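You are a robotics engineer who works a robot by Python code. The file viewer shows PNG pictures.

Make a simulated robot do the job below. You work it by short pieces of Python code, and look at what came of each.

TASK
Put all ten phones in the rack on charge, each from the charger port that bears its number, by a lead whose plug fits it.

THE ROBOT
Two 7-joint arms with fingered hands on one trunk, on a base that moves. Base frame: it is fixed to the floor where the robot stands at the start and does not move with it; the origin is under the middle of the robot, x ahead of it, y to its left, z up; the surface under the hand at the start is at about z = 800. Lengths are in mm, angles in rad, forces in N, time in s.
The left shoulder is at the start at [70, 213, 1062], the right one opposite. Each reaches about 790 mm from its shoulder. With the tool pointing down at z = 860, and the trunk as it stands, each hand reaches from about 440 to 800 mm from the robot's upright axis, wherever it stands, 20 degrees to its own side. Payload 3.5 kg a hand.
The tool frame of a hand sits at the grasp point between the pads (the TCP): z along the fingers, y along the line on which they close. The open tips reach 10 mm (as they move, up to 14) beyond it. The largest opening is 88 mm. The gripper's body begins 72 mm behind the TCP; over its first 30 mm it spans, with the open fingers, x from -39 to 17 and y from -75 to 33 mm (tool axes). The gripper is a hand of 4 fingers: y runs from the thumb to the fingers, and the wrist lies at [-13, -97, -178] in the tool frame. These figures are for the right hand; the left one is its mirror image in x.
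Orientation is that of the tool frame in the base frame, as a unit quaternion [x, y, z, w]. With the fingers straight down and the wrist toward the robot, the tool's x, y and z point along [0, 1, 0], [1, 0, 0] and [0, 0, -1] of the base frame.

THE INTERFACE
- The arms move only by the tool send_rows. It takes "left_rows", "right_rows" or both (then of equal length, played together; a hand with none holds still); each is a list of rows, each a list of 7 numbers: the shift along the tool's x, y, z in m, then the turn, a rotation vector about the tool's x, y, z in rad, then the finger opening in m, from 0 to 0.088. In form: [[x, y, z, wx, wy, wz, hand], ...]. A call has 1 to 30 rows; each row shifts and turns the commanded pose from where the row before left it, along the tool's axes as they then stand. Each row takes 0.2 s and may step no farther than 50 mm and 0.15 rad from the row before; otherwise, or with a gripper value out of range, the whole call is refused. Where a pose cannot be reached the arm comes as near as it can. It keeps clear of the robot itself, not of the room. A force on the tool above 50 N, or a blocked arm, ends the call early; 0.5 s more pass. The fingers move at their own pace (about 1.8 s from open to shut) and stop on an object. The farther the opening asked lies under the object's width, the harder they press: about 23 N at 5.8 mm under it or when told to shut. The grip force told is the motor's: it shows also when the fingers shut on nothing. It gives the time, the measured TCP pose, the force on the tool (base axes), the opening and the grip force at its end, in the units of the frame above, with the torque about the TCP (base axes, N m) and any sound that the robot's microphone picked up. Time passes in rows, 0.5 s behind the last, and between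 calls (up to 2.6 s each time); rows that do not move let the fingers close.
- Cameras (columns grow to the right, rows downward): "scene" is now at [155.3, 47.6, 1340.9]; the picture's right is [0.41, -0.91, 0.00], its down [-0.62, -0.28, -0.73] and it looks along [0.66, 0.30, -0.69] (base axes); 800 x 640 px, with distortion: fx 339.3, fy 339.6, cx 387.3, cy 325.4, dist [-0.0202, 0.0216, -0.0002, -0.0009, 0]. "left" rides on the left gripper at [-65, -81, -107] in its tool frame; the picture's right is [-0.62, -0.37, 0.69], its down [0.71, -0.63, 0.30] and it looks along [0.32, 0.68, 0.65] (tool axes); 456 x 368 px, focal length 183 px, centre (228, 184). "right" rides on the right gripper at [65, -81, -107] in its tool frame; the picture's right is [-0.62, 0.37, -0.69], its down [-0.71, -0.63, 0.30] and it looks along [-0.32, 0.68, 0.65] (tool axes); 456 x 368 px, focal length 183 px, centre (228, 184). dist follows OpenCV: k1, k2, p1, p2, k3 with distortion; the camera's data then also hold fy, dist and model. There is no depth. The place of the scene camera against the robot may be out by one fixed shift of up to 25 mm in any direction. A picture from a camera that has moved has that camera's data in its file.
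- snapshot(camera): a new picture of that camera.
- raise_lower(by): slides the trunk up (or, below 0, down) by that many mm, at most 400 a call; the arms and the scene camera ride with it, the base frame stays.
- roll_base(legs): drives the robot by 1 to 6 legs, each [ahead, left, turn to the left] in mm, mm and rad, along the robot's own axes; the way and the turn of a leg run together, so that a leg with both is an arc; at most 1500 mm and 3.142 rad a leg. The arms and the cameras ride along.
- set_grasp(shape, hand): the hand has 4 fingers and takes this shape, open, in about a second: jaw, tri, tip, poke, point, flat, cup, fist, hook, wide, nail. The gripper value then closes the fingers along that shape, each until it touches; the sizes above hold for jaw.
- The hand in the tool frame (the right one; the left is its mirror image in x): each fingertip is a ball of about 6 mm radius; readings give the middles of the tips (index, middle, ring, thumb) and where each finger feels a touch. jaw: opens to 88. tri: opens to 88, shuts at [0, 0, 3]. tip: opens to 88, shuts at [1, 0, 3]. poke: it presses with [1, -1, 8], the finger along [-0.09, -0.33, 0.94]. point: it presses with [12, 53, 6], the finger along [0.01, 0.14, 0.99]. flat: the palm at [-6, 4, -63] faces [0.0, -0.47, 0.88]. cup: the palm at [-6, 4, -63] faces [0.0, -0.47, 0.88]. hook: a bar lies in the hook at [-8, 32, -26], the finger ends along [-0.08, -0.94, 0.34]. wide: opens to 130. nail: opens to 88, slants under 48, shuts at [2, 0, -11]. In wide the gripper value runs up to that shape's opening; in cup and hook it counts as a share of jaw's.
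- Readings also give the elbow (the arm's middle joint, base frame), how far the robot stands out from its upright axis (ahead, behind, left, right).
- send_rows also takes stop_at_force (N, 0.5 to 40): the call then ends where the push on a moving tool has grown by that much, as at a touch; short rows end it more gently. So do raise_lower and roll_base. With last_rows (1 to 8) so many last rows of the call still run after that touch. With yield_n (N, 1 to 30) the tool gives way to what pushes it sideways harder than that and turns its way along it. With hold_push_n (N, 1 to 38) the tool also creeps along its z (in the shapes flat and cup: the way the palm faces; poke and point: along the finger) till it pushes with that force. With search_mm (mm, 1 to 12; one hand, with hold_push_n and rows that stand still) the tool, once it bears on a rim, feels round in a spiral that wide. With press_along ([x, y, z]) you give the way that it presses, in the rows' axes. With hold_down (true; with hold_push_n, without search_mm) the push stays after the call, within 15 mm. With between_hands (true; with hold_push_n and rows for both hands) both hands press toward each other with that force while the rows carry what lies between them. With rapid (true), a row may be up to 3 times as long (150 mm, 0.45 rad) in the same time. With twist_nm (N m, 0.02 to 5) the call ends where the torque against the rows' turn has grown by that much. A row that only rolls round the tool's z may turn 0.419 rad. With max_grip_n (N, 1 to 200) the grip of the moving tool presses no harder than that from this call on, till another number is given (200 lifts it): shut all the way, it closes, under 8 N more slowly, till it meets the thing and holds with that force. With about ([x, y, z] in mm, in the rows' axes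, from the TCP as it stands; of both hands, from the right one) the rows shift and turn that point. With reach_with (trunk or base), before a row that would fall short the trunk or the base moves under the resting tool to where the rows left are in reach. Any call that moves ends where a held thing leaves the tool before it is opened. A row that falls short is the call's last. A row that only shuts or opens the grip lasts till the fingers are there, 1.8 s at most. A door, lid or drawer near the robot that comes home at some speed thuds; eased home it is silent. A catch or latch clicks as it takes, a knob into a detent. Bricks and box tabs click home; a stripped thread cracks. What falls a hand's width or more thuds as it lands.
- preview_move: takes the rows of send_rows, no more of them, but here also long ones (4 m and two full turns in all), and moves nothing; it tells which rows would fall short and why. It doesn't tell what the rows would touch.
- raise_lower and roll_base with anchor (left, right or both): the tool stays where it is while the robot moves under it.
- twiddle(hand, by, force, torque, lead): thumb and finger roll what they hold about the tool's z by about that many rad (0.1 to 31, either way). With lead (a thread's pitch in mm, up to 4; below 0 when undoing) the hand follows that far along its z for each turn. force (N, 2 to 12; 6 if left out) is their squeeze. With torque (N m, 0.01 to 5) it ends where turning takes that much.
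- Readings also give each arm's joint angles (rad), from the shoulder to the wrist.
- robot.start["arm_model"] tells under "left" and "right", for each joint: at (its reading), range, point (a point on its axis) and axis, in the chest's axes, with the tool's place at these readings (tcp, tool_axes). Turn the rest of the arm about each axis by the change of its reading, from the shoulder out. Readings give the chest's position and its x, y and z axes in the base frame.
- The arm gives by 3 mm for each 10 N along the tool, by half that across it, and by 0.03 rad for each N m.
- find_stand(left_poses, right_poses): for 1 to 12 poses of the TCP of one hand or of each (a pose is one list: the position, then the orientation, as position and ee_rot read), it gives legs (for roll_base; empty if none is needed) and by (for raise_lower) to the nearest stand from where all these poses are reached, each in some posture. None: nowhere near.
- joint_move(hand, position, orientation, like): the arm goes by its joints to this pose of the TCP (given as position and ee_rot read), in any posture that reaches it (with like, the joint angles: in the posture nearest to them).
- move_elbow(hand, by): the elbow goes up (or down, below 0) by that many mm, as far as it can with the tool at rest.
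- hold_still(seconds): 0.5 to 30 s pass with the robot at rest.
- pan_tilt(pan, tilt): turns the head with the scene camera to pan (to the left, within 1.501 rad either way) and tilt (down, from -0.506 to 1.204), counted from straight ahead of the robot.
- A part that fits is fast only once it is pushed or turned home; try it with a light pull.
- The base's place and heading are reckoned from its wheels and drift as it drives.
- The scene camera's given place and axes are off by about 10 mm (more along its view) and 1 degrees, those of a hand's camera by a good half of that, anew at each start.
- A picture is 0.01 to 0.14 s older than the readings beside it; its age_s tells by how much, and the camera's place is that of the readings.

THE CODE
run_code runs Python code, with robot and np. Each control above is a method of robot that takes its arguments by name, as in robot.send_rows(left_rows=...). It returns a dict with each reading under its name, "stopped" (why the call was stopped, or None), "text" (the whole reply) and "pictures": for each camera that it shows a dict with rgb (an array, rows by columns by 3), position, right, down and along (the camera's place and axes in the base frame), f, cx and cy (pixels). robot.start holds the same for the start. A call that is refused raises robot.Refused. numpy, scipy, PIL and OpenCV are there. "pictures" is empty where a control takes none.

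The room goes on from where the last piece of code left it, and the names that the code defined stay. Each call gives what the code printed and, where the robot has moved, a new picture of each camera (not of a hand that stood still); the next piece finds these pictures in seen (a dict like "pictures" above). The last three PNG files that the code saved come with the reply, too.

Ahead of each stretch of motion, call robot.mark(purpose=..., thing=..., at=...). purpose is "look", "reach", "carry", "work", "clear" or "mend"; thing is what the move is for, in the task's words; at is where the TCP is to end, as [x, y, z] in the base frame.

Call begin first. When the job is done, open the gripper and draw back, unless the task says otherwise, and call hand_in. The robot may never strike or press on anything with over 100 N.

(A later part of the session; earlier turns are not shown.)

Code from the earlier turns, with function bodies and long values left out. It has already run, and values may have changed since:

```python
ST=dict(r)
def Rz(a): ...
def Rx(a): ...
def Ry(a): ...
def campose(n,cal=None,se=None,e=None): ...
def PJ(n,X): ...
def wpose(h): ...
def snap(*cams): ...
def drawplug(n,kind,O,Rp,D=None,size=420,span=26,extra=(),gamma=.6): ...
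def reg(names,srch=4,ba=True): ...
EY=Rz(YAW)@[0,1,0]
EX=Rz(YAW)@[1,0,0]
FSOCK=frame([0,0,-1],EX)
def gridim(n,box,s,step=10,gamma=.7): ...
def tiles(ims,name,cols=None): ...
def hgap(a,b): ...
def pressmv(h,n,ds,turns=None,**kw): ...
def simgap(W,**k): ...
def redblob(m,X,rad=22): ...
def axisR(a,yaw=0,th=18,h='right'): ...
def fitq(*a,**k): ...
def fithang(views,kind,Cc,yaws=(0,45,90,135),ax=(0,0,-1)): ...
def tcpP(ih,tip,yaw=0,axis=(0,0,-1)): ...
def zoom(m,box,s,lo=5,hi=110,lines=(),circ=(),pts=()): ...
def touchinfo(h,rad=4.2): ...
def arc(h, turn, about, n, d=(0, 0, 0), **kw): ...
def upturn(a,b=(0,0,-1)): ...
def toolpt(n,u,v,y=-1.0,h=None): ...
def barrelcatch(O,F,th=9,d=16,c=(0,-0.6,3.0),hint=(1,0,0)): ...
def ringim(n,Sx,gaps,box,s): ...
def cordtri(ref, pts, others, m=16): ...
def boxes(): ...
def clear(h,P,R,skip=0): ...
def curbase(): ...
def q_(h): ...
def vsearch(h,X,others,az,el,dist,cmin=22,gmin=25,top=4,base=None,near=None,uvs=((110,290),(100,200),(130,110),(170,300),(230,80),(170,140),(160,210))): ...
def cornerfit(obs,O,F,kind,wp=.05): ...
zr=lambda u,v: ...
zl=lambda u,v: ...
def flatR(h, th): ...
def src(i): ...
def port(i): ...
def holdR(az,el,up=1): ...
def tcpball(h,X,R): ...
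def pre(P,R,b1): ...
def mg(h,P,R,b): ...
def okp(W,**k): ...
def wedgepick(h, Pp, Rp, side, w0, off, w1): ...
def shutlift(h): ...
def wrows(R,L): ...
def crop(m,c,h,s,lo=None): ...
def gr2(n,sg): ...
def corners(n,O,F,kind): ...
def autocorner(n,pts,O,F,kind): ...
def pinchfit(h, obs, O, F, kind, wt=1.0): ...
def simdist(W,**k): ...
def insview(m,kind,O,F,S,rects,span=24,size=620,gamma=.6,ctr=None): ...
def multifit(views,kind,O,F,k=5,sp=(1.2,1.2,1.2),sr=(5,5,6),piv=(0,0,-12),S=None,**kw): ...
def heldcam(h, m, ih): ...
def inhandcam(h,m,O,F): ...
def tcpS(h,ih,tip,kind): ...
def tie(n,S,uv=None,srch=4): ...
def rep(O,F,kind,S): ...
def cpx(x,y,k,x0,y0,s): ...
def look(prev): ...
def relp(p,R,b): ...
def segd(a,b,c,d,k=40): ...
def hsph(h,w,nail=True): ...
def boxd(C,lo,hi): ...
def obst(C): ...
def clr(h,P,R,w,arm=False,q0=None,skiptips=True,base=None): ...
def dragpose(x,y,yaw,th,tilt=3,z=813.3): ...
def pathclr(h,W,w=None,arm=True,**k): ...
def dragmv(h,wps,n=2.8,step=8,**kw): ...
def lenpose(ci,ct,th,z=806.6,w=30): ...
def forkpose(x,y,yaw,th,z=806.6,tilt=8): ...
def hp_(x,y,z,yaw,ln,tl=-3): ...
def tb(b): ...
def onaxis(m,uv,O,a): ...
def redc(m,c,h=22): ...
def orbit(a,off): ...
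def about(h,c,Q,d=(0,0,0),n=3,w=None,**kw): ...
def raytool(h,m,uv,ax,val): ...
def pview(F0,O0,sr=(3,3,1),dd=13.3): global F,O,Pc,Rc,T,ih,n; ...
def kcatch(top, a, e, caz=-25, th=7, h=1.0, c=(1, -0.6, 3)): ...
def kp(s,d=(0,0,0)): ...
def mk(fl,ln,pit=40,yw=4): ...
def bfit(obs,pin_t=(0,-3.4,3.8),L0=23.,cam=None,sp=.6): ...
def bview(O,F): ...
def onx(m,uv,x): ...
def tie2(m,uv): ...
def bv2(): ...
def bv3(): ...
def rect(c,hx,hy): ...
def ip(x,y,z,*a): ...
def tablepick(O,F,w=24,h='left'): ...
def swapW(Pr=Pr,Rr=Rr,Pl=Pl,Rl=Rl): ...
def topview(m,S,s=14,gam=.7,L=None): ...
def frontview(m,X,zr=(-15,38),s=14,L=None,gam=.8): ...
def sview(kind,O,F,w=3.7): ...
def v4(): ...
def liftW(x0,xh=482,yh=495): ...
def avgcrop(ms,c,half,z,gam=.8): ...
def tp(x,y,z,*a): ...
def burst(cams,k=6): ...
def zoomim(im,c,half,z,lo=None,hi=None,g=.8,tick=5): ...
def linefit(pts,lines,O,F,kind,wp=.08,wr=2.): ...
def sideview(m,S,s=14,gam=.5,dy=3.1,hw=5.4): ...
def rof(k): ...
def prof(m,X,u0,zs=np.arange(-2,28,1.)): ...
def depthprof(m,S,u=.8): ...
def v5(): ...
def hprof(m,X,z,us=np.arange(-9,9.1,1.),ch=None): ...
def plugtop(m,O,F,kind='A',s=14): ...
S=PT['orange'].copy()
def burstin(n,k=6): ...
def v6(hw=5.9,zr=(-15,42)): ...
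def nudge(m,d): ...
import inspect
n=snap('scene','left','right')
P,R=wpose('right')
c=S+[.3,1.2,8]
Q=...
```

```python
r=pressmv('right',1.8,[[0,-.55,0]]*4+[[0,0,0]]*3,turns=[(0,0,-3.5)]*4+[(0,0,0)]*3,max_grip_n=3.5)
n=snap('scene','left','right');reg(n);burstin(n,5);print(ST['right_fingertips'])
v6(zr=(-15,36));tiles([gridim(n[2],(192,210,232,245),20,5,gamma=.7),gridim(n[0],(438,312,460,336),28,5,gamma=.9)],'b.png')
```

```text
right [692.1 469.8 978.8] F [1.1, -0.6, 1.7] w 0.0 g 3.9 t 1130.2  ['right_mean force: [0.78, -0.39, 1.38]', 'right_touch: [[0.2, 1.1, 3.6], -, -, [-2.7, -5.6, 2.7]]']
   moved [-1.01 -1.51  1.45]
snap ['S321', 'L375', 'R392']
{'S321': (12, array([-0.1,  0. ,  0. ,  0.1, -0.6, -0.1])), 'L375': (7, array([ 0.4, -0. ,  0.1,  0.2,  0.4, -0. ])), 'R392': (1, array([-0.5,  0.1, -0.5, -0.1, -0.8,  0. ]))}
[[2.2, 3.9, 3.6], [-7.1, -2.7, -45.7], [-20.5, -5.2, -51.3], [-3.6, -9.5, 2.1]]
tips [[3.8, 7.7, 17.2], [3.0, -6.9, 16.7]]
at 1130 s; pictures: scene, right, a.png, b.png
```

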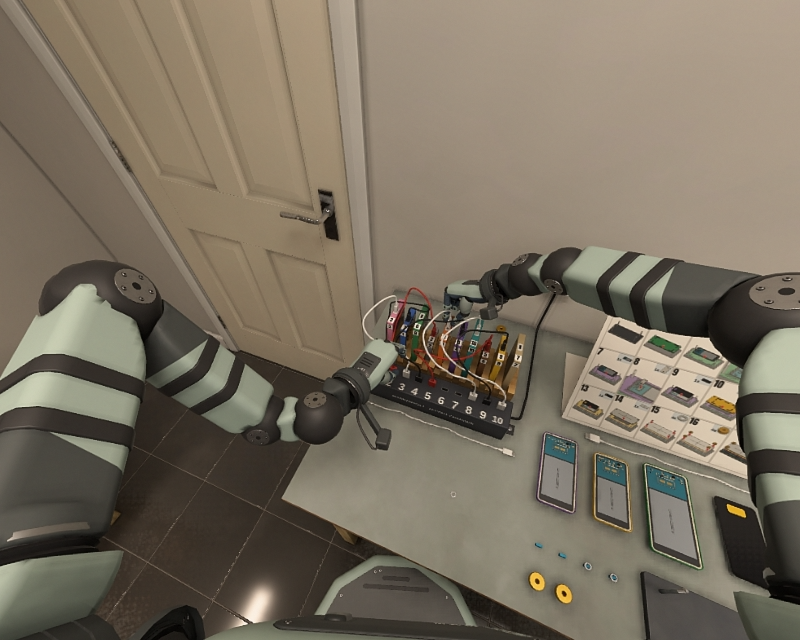

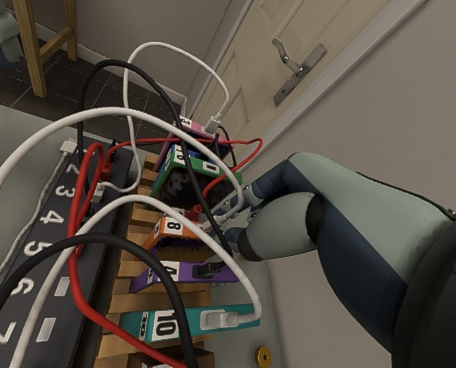

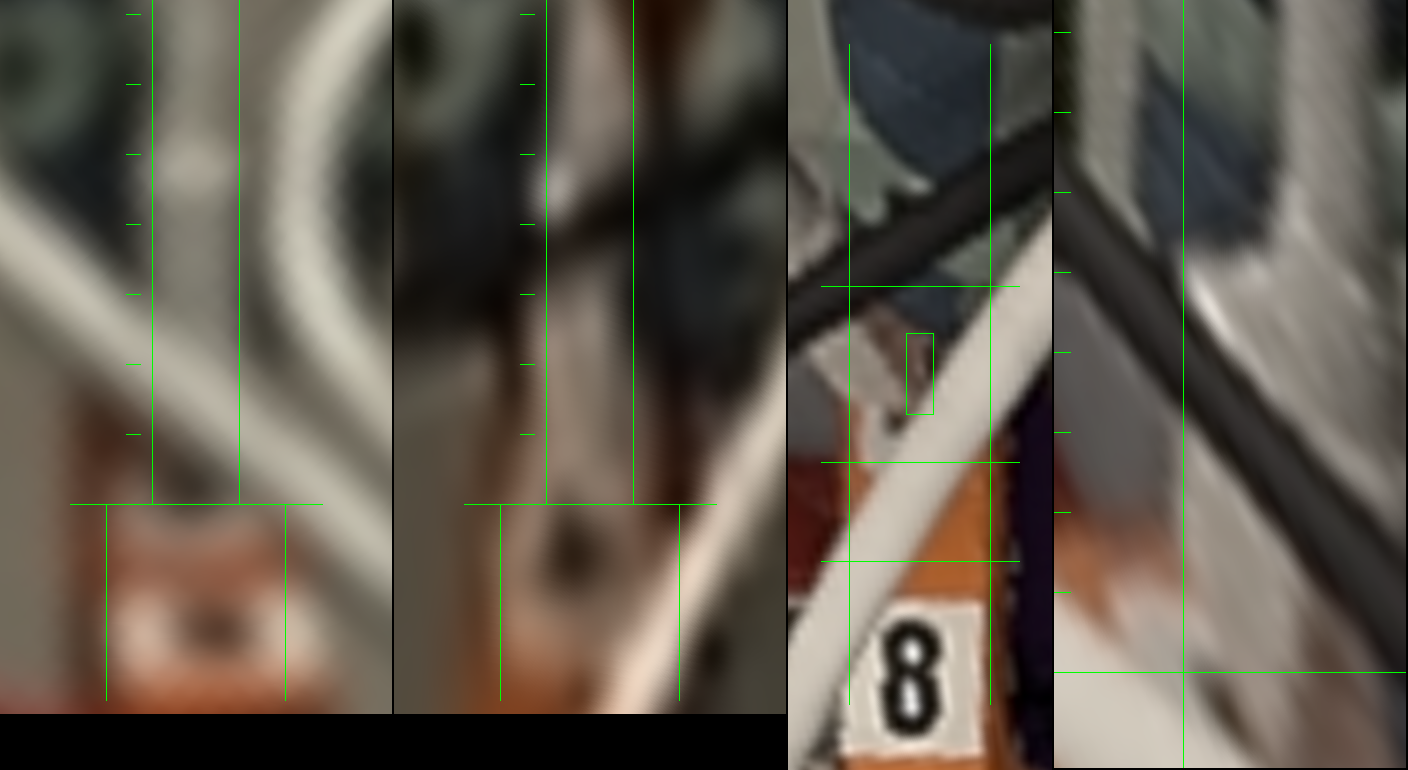

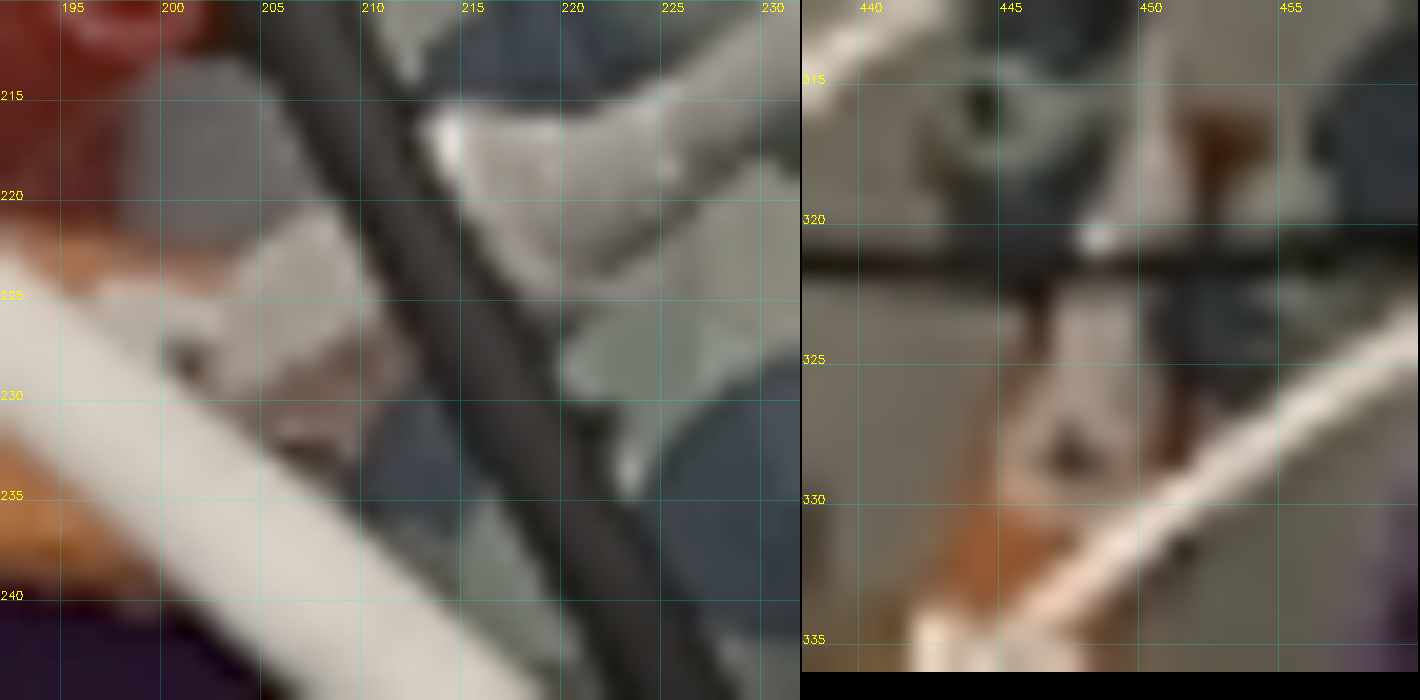

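```python
r=pressmv('right',4.5,[[0,-.1,0]]*3+[[0,0,0]]*5,max_grip_n=5)
n=snap('scene','left','right');reg(n);burstin(n,5);print(ST['right_fingertips'])
v6(zr=(-15,36));tiles([gridim(n[2],(192,210,232,245),20,5,gamma=.7),gridim(n[0],(438,312,460,336),28,5,gamma=.9)],'b.png')
```

```text
right [691.2 469.1 977.6] F [1.5, -0.3, 4.6] w 0.0 g 5.3 t 1132.2  ['right_mean force: [1.22, -0.03, 4.41]', 'right_touch: [[-0.3, -0.1, 3.0], -, -, [-1.4, -5.8, 3.4]]']
   moved [-1.02 -0.54 -0.7 ]
snap ['S322', 'L376', 'R393']
{'S322': (12, array([-0.1,  0. ,  0.1,  0.1, -0.6, -0.1])), 'L376': (7, array([ 0.4,  0. , -0. ,  0.1,  0.5, -0. ])), 'R393': (1, array([-0.1, -0. , -0.1, -0. , -0.2,  0. ]))}
[[2.2, 3.9, 3.6], [-7.0, -3.3, -46.9], [-21.3, -5.3, -52.7], [-4.5, -10.0, 3.2]]
tips [[3.3, 7.4, 16.9], [3.0, -7.9, 15.1]]
at 1132 s; pictures: scene, a.png, b.png
```

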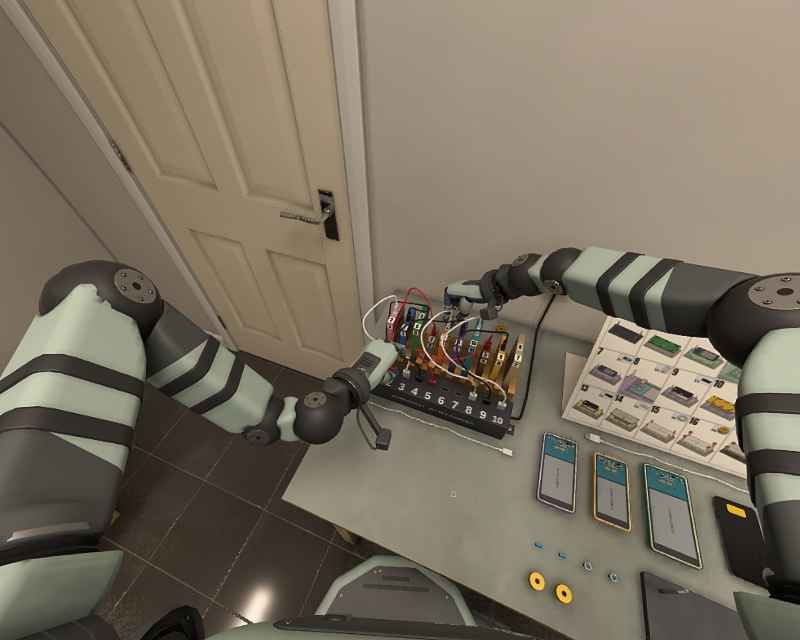

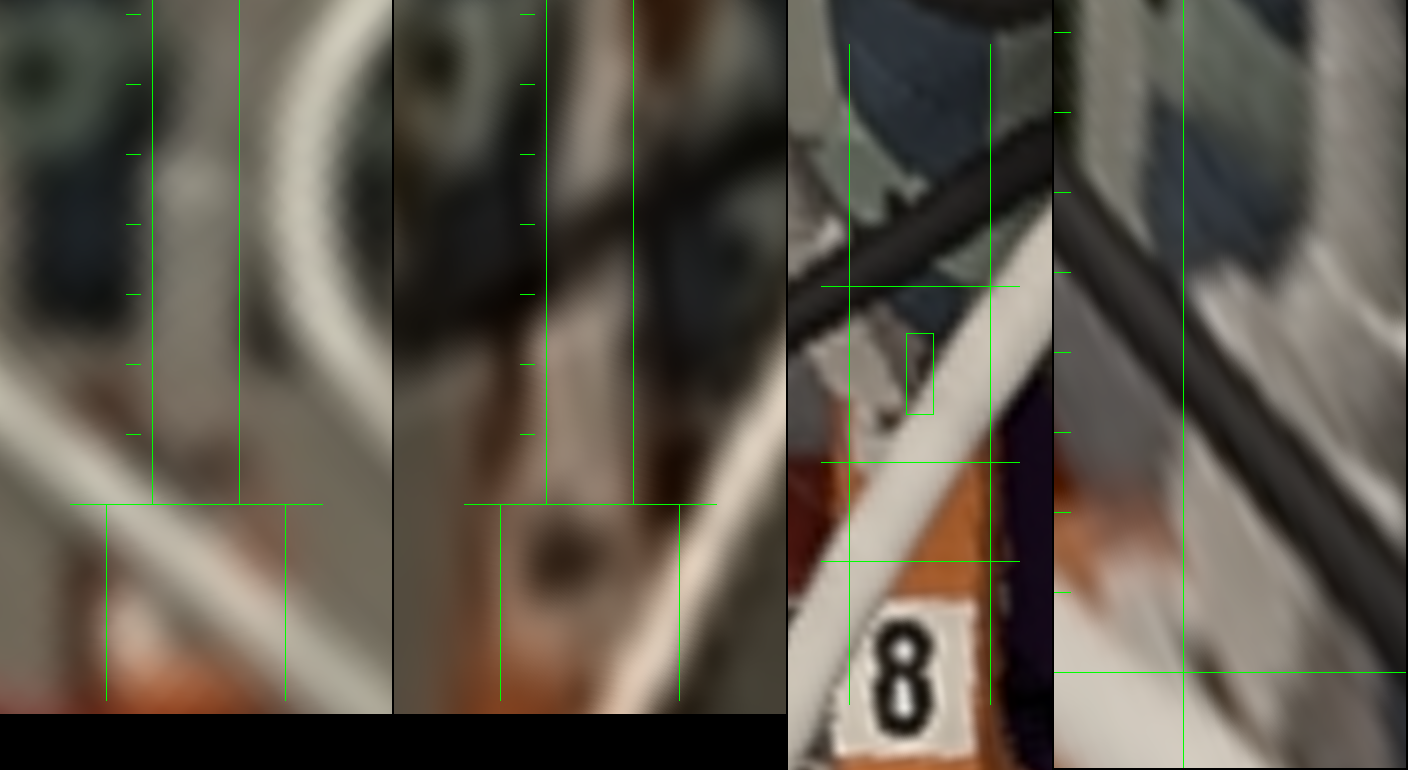

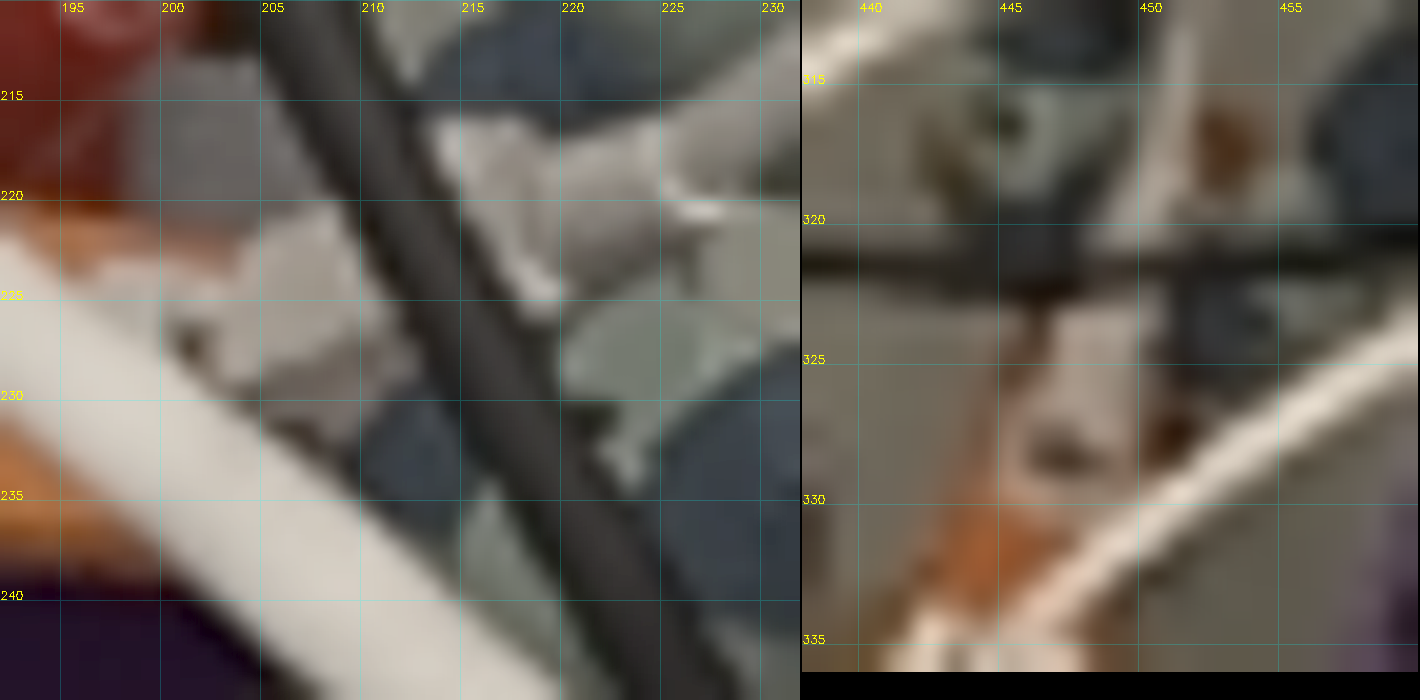

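```python
r=pressmv('right',7.5,[[0,0,0]]*8,max_grip_n=8.5)
n=snap('scene','left','right');reg(n);burstin(n,5);print(ST['right_fingertips'])
v6(zr=(-15,36));tiles([gridim(n[2],(192,210,232,245),20,5,gamma=.7),gridim(n[0],(438,312,460,336),28,5,gamma=.9)],'b.png')
```

```text
right [693.7 468.2 975.7] F [1.5, -1.7, 7.2] w 0.0 g 8.4 t 1134.0  ['right_mean force: [1.71, -0.96, 6.25]', 'right_touch: [[4.7, -1.4, 3.0], -, -, [-1.9, -5.2, 3.2]]']
   moved [ 1.92 -1.16 -2.34]
snap ['S323', 'L377', 'R394']
{'S323': (12, array([-0.1,  0. ,  0. ,  0.1, -0.6, -0. ])), 'L377': (7, array([ 0.6, -0.1, -0.1,  0.2,  0.8, -0.1])), 'R394': (1, array([-0.5, -0.1, -0.4,  0. , -0.7,  0.2]))}
[[7.5, 1.1, 3.7], [-6.8, -2.0, -49.1], [-20.9, -4.0, -55.3], [-4.5, -8.1, 1.9]]
tips [[-0.7, 6.8, 15.6], [5.9, -6.8, 14.0]]
at 1134 s; pictures: scene, a.png, b.png
```

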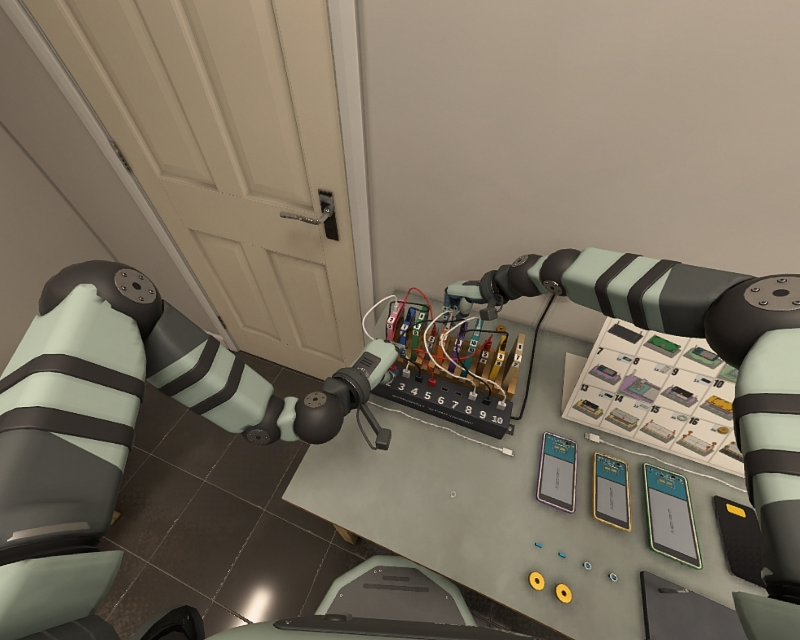

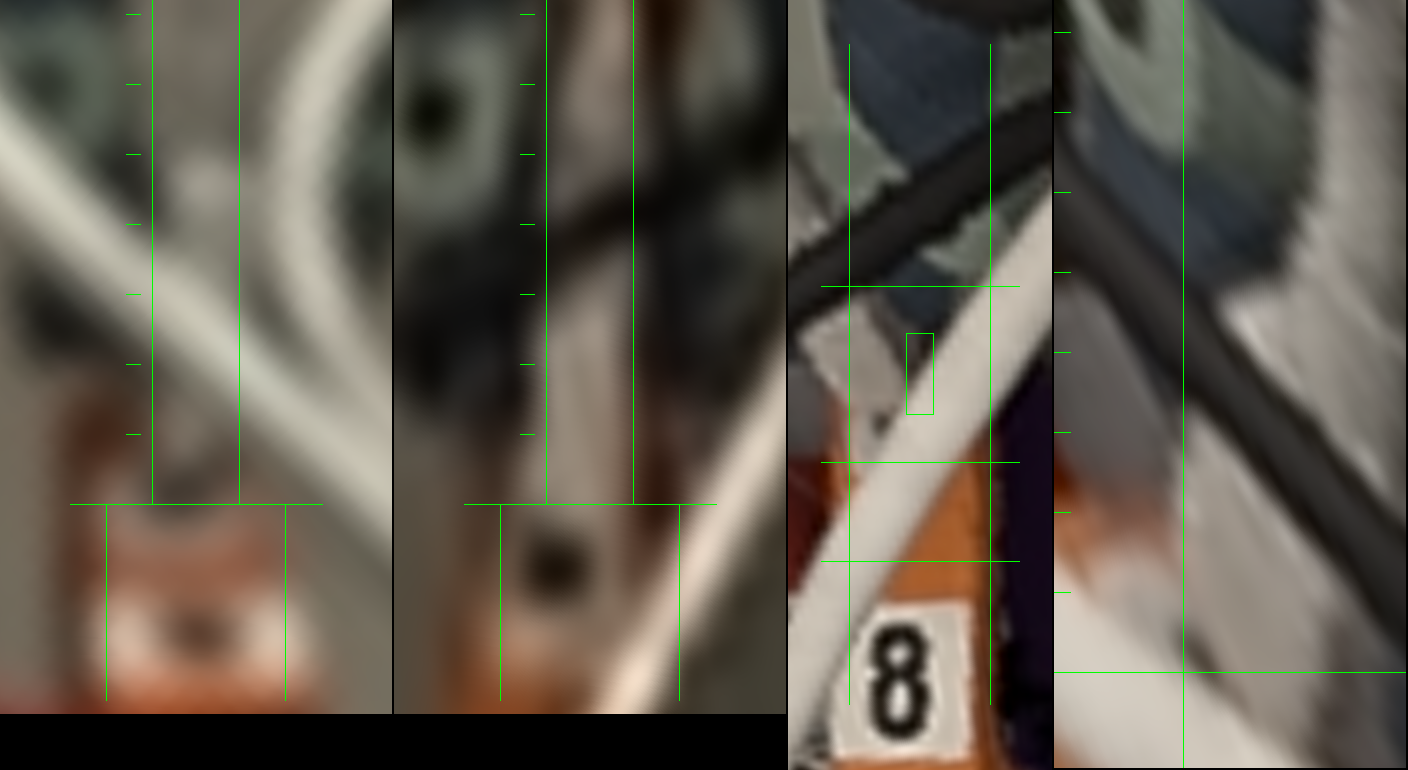

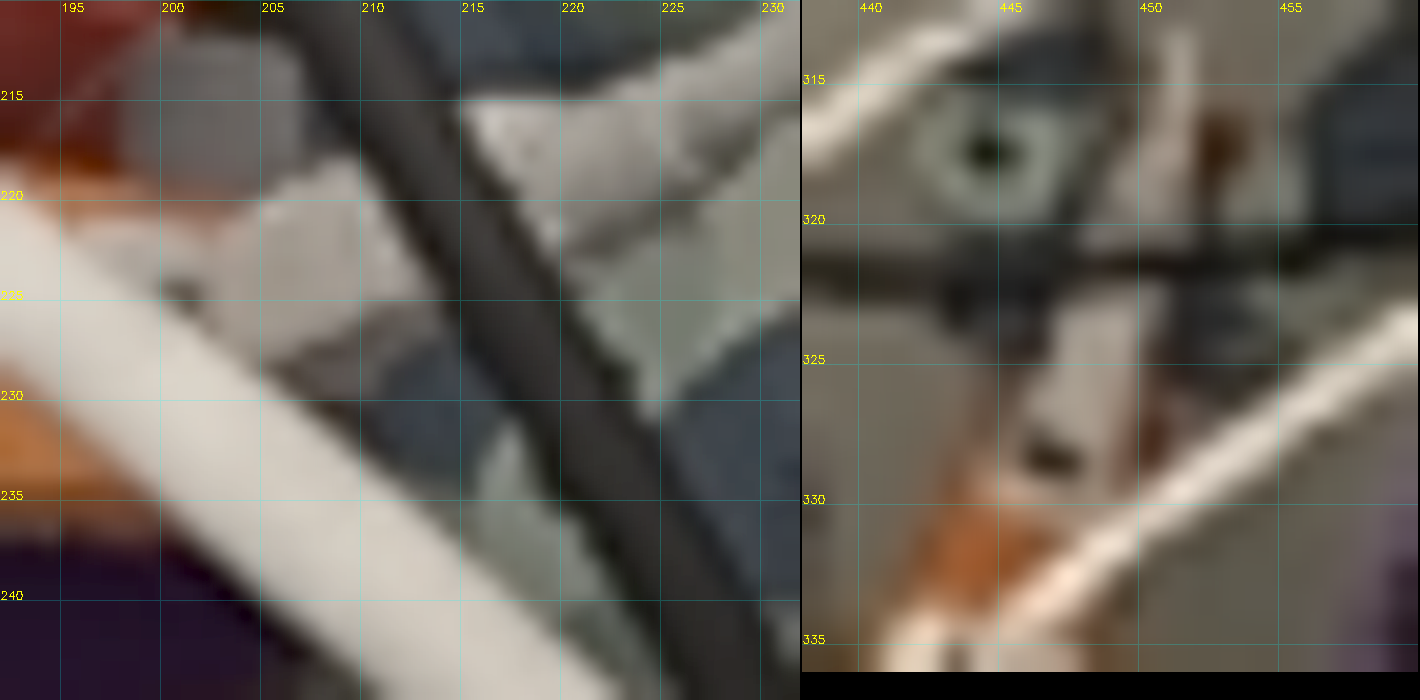

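```python
r=pressmv('right',7.2,[[-.6,.2,0]]*3+[[0,0,0]]*3,max_grip_n=7.5)
n=snap('scene','left','right');reg(n);burstin(n,5);print(ST['right_fingertips'])
v6(zr=(-15,36));tiles([gridim(n[2],(192,210,232,245),20,5,gamma=.7),gridim(n[0],(438,312,460,336),28,5,gamma=.9)],'b.png')
```

```text
right [690.2 469.5 974.7] F [1.3, -0.5, 5.1] w 0.0 g 7.6 t 1135.6  ['right_mean force: [0.92, -0.78, 7.01]', 'right_touch: [[-0.3, -0.8, 2.2], -, -, [-5.1, -5.2, 2.0]]']
   moved [-3.37  0.55 -0.89]
snap ['S324', 'L378', 'R395']
{'S324': (12, array([-0.1, -0. , -0. ,  0. , -0.5,  0.1])), 'L378': (7, array([ 0.3,  0.2, -0.3, -0.2,  0.6,  0.2])), 'R395': (2, array([-0.8, -0.1, -0.8,  0.1, -1.3,  0.2]))}
[[1.7, 1.7, 3.5], [-6.8, -2.0, -49.1], [-20.9, -4.0, -55.3], [-7.4, -7.9, 2.3]]
tips [[2.0, 5.6, 13.7], [5.7, -7.1, 12.2]]
at 1136 s; pictures: scene, a.png, b.png
```

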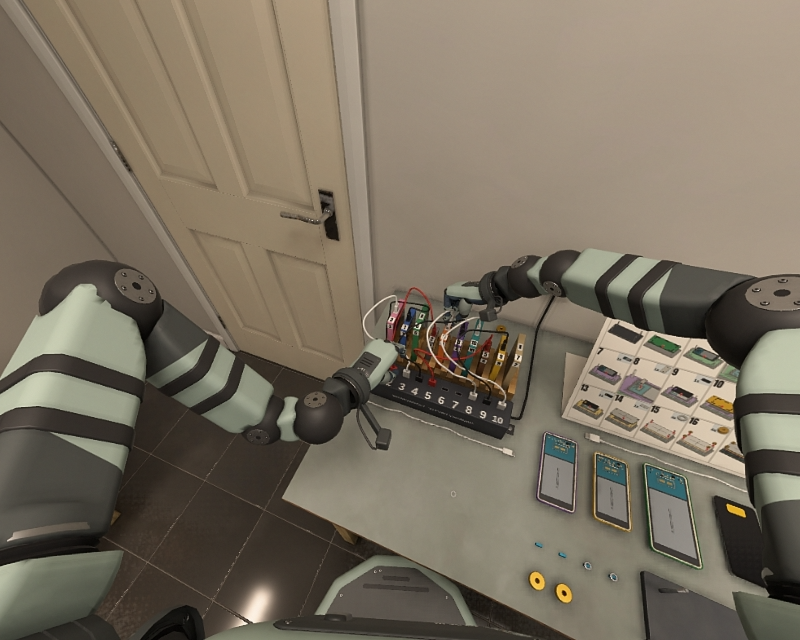

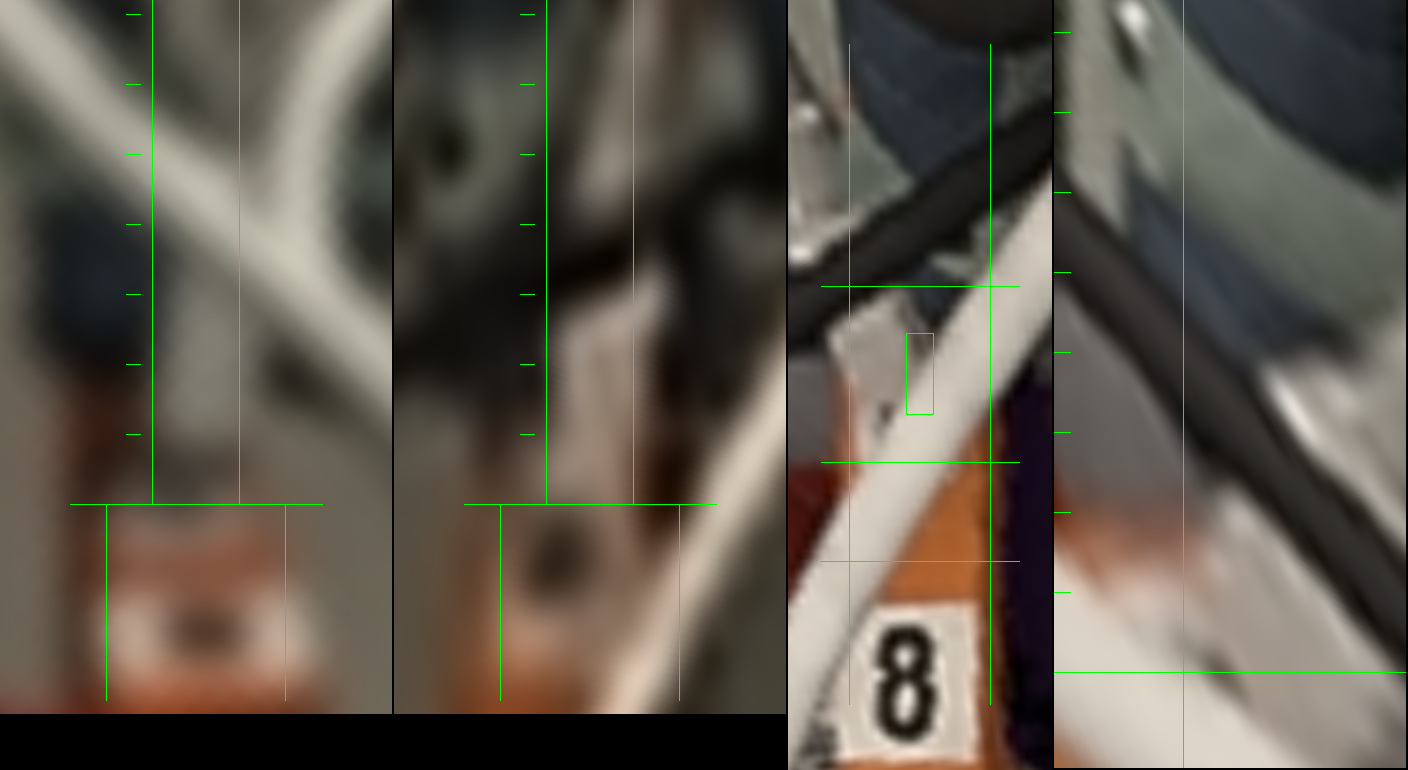

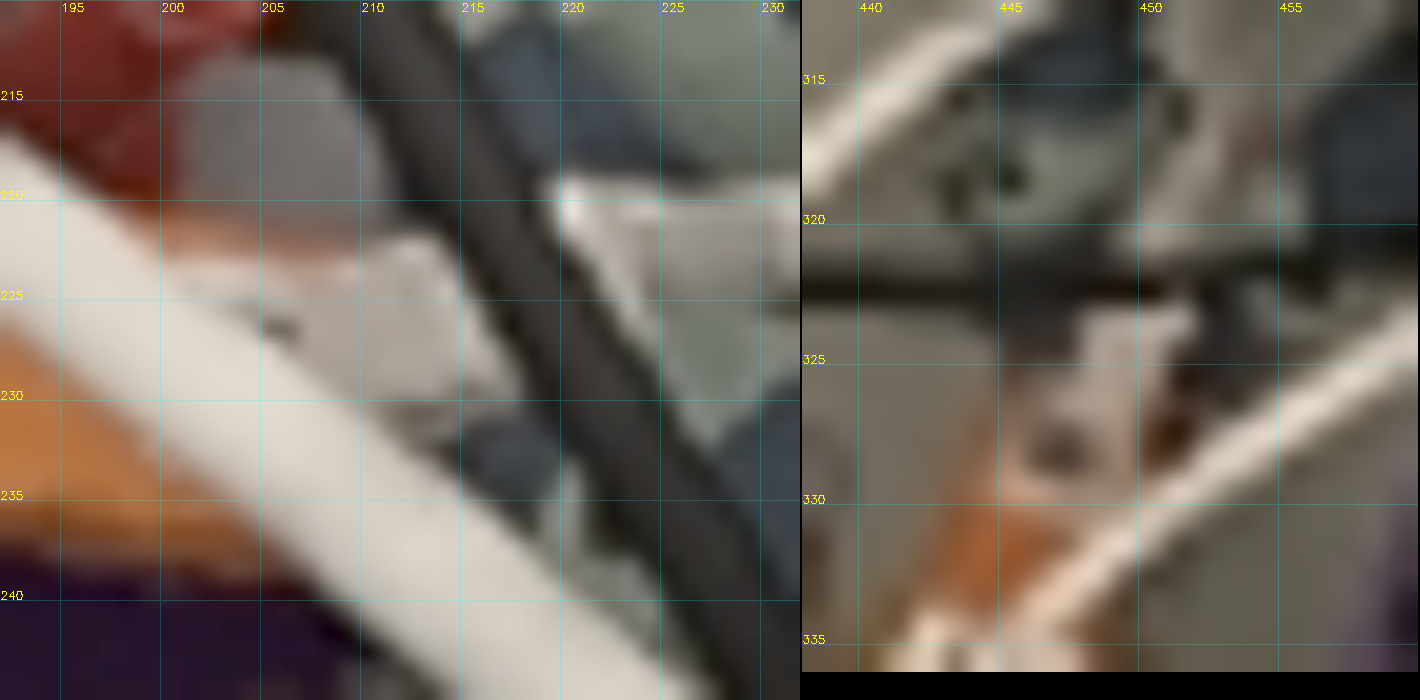

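```python
F0=Rx(8)@Ry(8)@Rz(10)@FSOCK;O0=S+[0,1,-1.3]-6.5*F0[:,2]
for m in n: print(corners(m,O0,F0,'C'))
tiles([gridim(n[2],(195,210,240,245),18,5,gamma=1.),gridim(n[1],(252,154,284,182),24,5,gamma=1.3)],'b.png')
tiles([drawplug(m,'C',O0,F0,size=400,span=20,gamma=1.) for m in n],'a.png')
```

```text
{(1, 1, 1): [453.3, 317.6], (1, 1, 0): [450.5, 324.0], (1, -1, 1): [450.4, 316.9], (1, -1, 0): [447.7, 323.2], (-1, 1, 1): [453.0, 321.4], (-1, 1, 0): [450.2, 327.8], (-1, -1, 1): [450.1, 320.7], (-1, -1, 0): [447.3, 327.1]}
{(1, 1, 1): [261.6, 160.1], (1, 1, 0): [268.8, 169.5], (1, -1, 1): [258.7, 162.4], (1, -1, 0): [265.9, 171.7], (-1, 1, 1): [263.6, 159.1], (-1, 1, 0): [271.0, 168.8], (-1, -1, 1): [260.6, 161.4], (-1, -1, 0): [268.0, 171.2]}
{(1, 1, 1): [235.5, 228.2], (1, 1, 0): [219.8, 232.2], (1, -1, 1): [234.4, 220.1], (1, -1, 0): [219.0, 224.8], (-1, 1, 1): [223.6, 228.5], (-1, 1, 0): [208.1, 232.7], (-1, -1, 1): [222.6, 219.9], (-1, -1, 0): [207.5, 224.9]}
at 1136 s; pictures: b.png, a.png
```

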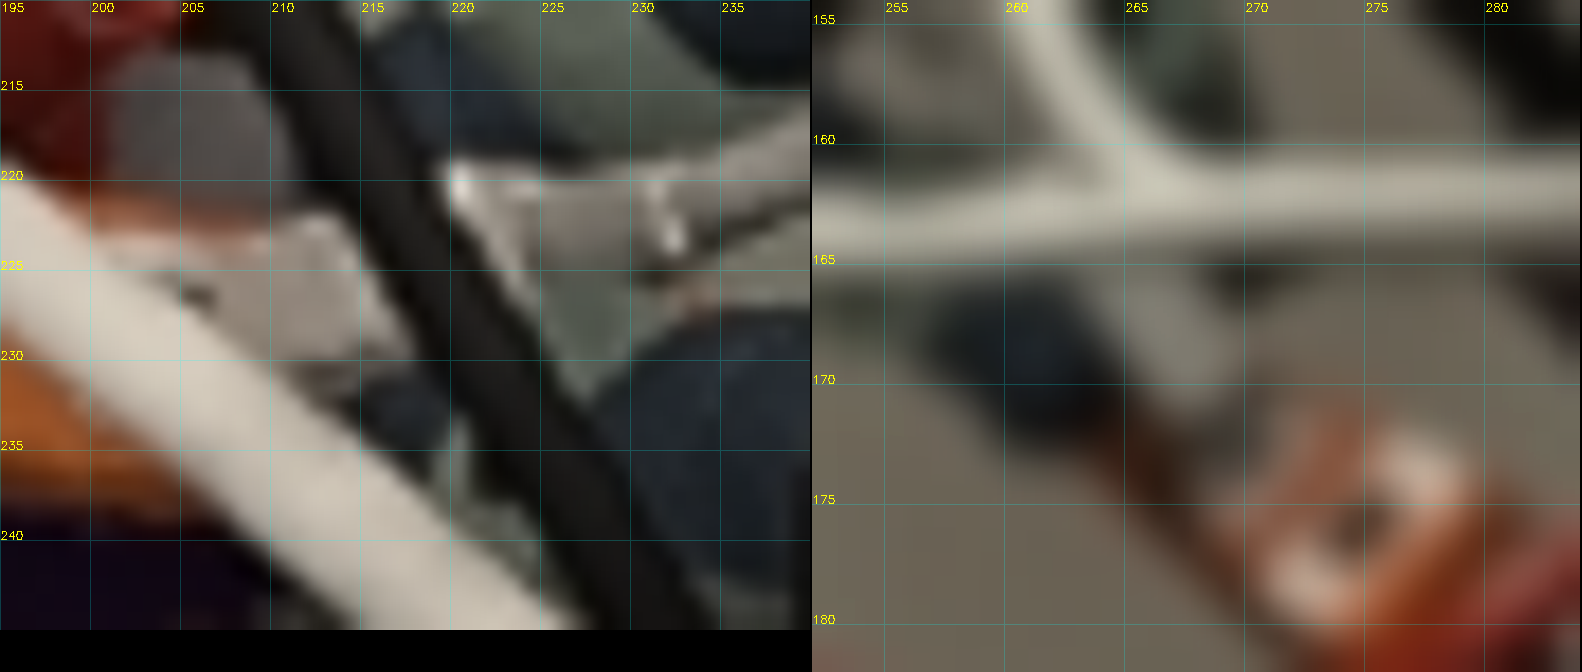

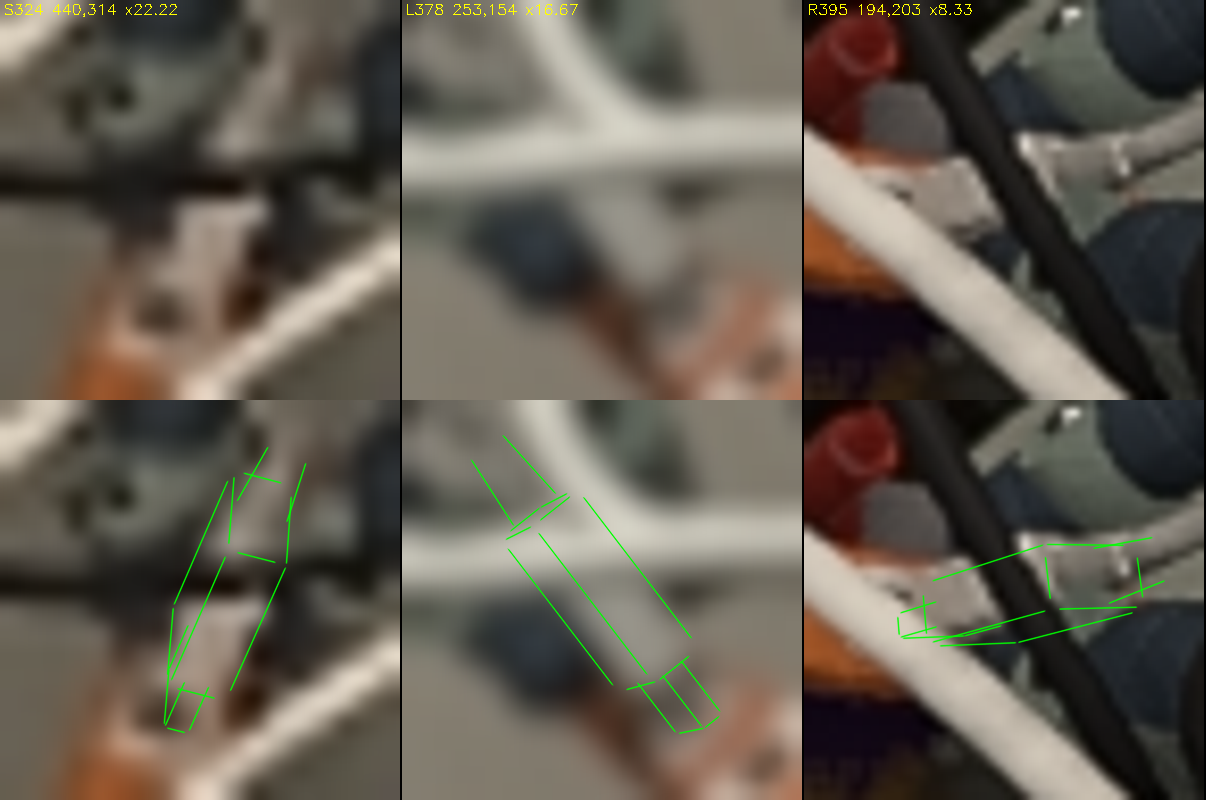

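```python
r=pressmv('right',4.6,[[0,.5,.8],[0,.5,.6],[0,.5,0],[0,.3,0]]+[[0,0,0]]*4,max_grip_n=5.2)
n=snap('scene','left','right');reg(n);burstin(n,5);print(ST['right_fingertips'])
v6(zr=(-15,36));tiles([gridim(n[2],(192,210,232,245),20,5,gamma=.7),gridim(n[1],(252,154,284,182),24,5,gamma=1.3)],'b.png')
```

```text
right [691.6 469.8 975.3] F [0.5, -1.1, 4.3] w 0.0 g 5.5 t 1137.5  ['right_mean force: [0.41, -1.72, 3.97]', 'right_touch: [[0.7, -0.5, 3.3], -, -, [-5.2, -5.4, 2.1]]']
   moved [0.68 0.08 0.39]
snap ['S325', 'L379', 'R396']
{'S325': (12, array([-0.1,  0. ,  0. ,  0.1, -0.6, -0.1])), 'L379': (7, array([ 0.6, -0.1,  0.2,  0.4,  0.6, -0.1])), 'R396': (1, array([-0.3, -0.1, -0.3,  0.1, -0.5,  0.1]))}
[[3.3, 1.9, 3.2], [-8.2, -2.6, -47.9], [-20.9, -4.0, -55.3], [-6.9, -9.4, 2.0]]
tips [[1.0, 7.2, 14.3], [5.0, -7.4, 12.5]]
at 1137 s; pictures: scene, a.png, b.png
```

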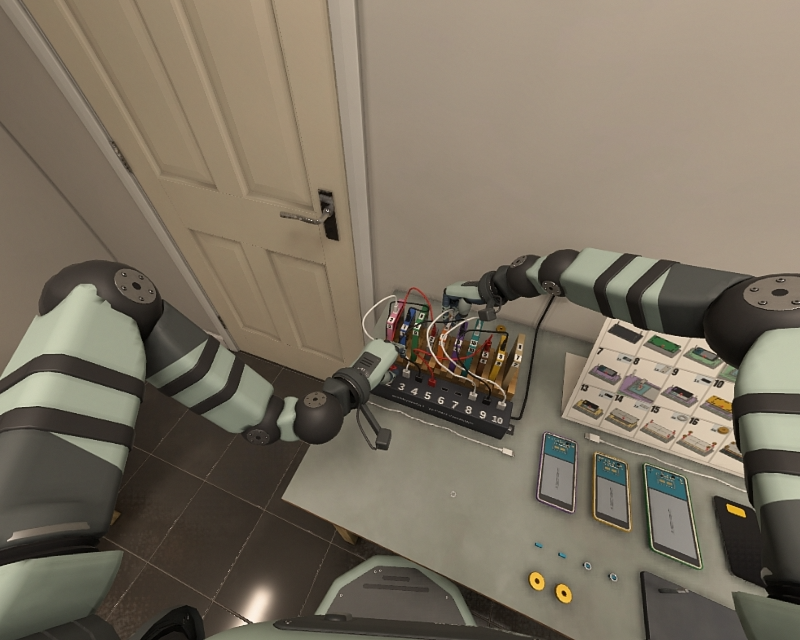

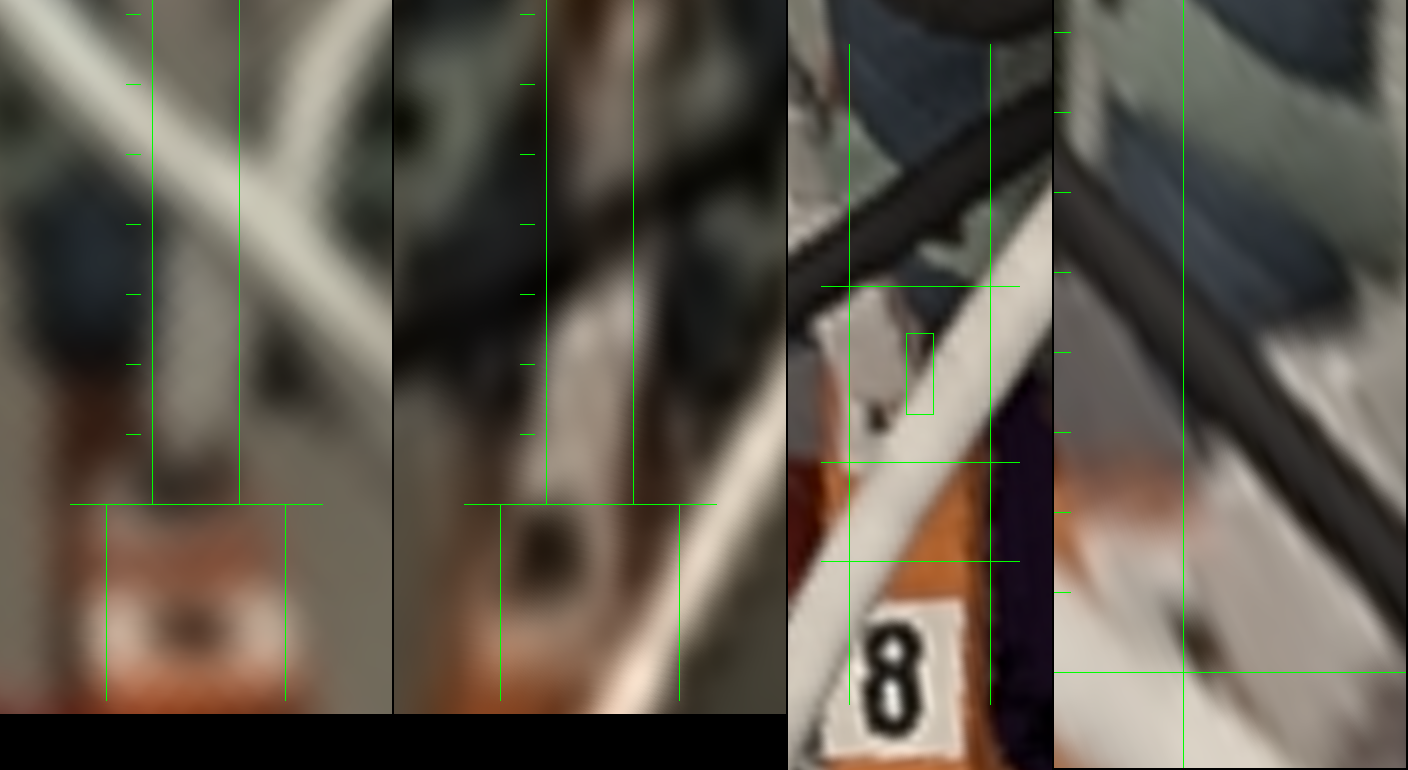

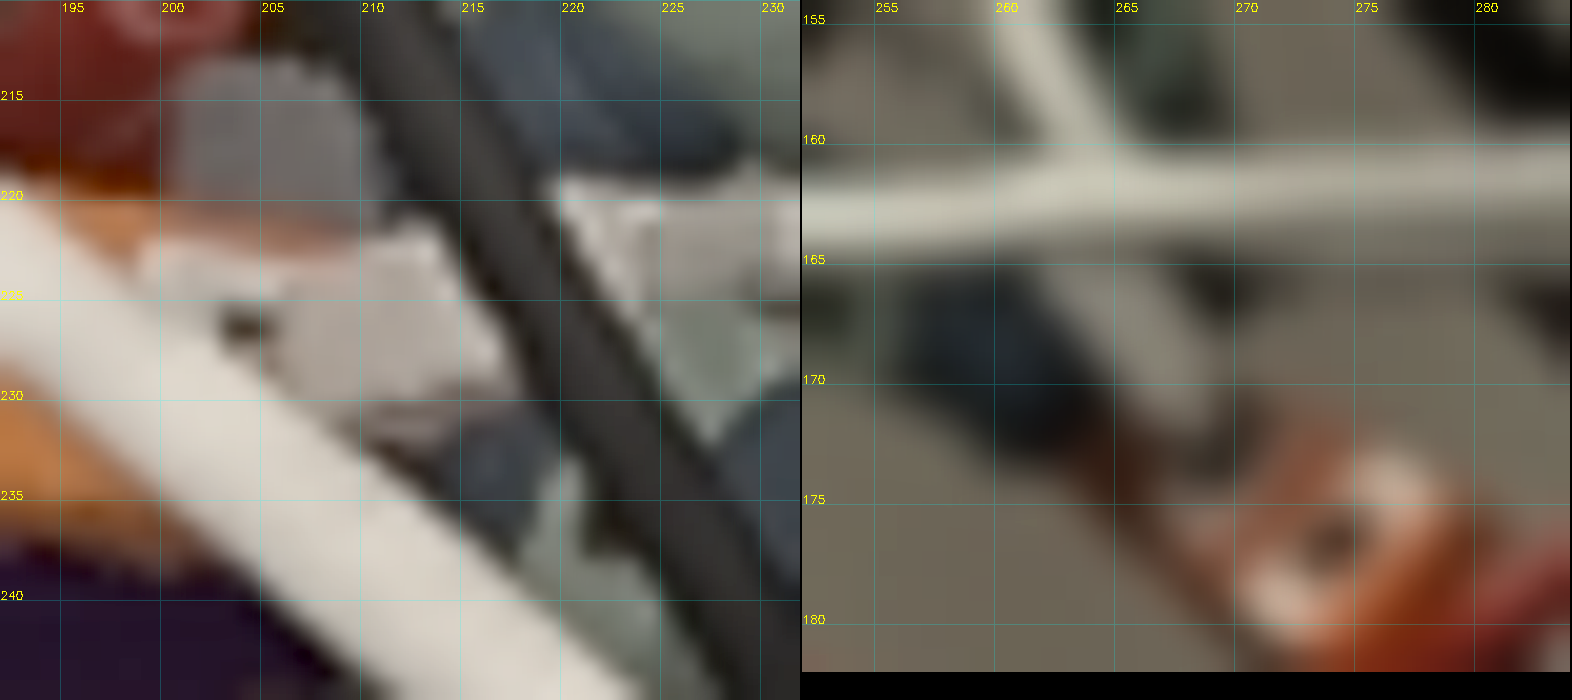

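```python
r=pressmv('right',4.6,[[-.15,.05,0]]*4+[[0,0,0]]*4,turns=[(-2.2,0,-1)]*4+[(0,0,0)]*4,max_grip_n=5.2)
n=snap('scene','left','right');reg(n);burstin(n,5);print(ST['right_fingertips'])
v6(zr=(-15,36));tiles([gridim(n[2],(192,210,232,245),20,5,gamma=.7),gridim(n[1],(252,154,284,182),24,5,gamma=1.3)],'b.png')
```

```text
right [689.1 471.5 973.6] F [0.8, -0.1, 5.3] w 0.0 g 5.4 t 1139.2  ['right_mean force: [1.03, -0.28, 4.67]', 'right_touch: [[1.2, -0.9, 3.1], -, -, [-4.7, -5.3, 1.6]]']
   moved [-2.19  0.99 -1.23]
snap ['S326', 'L380', 'R397']
{'S326': (12, array([-0.1,  0. ,  0. ,  0. , -0.7, -0.1])), 'L380': (7, array([0.4, 0.1, 0.1, 0.1, 0.4, 0.1])), 'R397': (3, array([ 0.3,  0. ,  0.2, -0.1,  0.4,  0. ]))}
[[3.3, 1.9, 3.2], [-8.2, -2.6, -47.9], [-20.9, -4.0, -55.3], [-6.7, -8.9, 2.4]]
tips [[-1.0, 8.0, 12.9], [2.0, -6.4, 13.0]]
at 1139 s; pictures: scene, right, a.png, b.png
```

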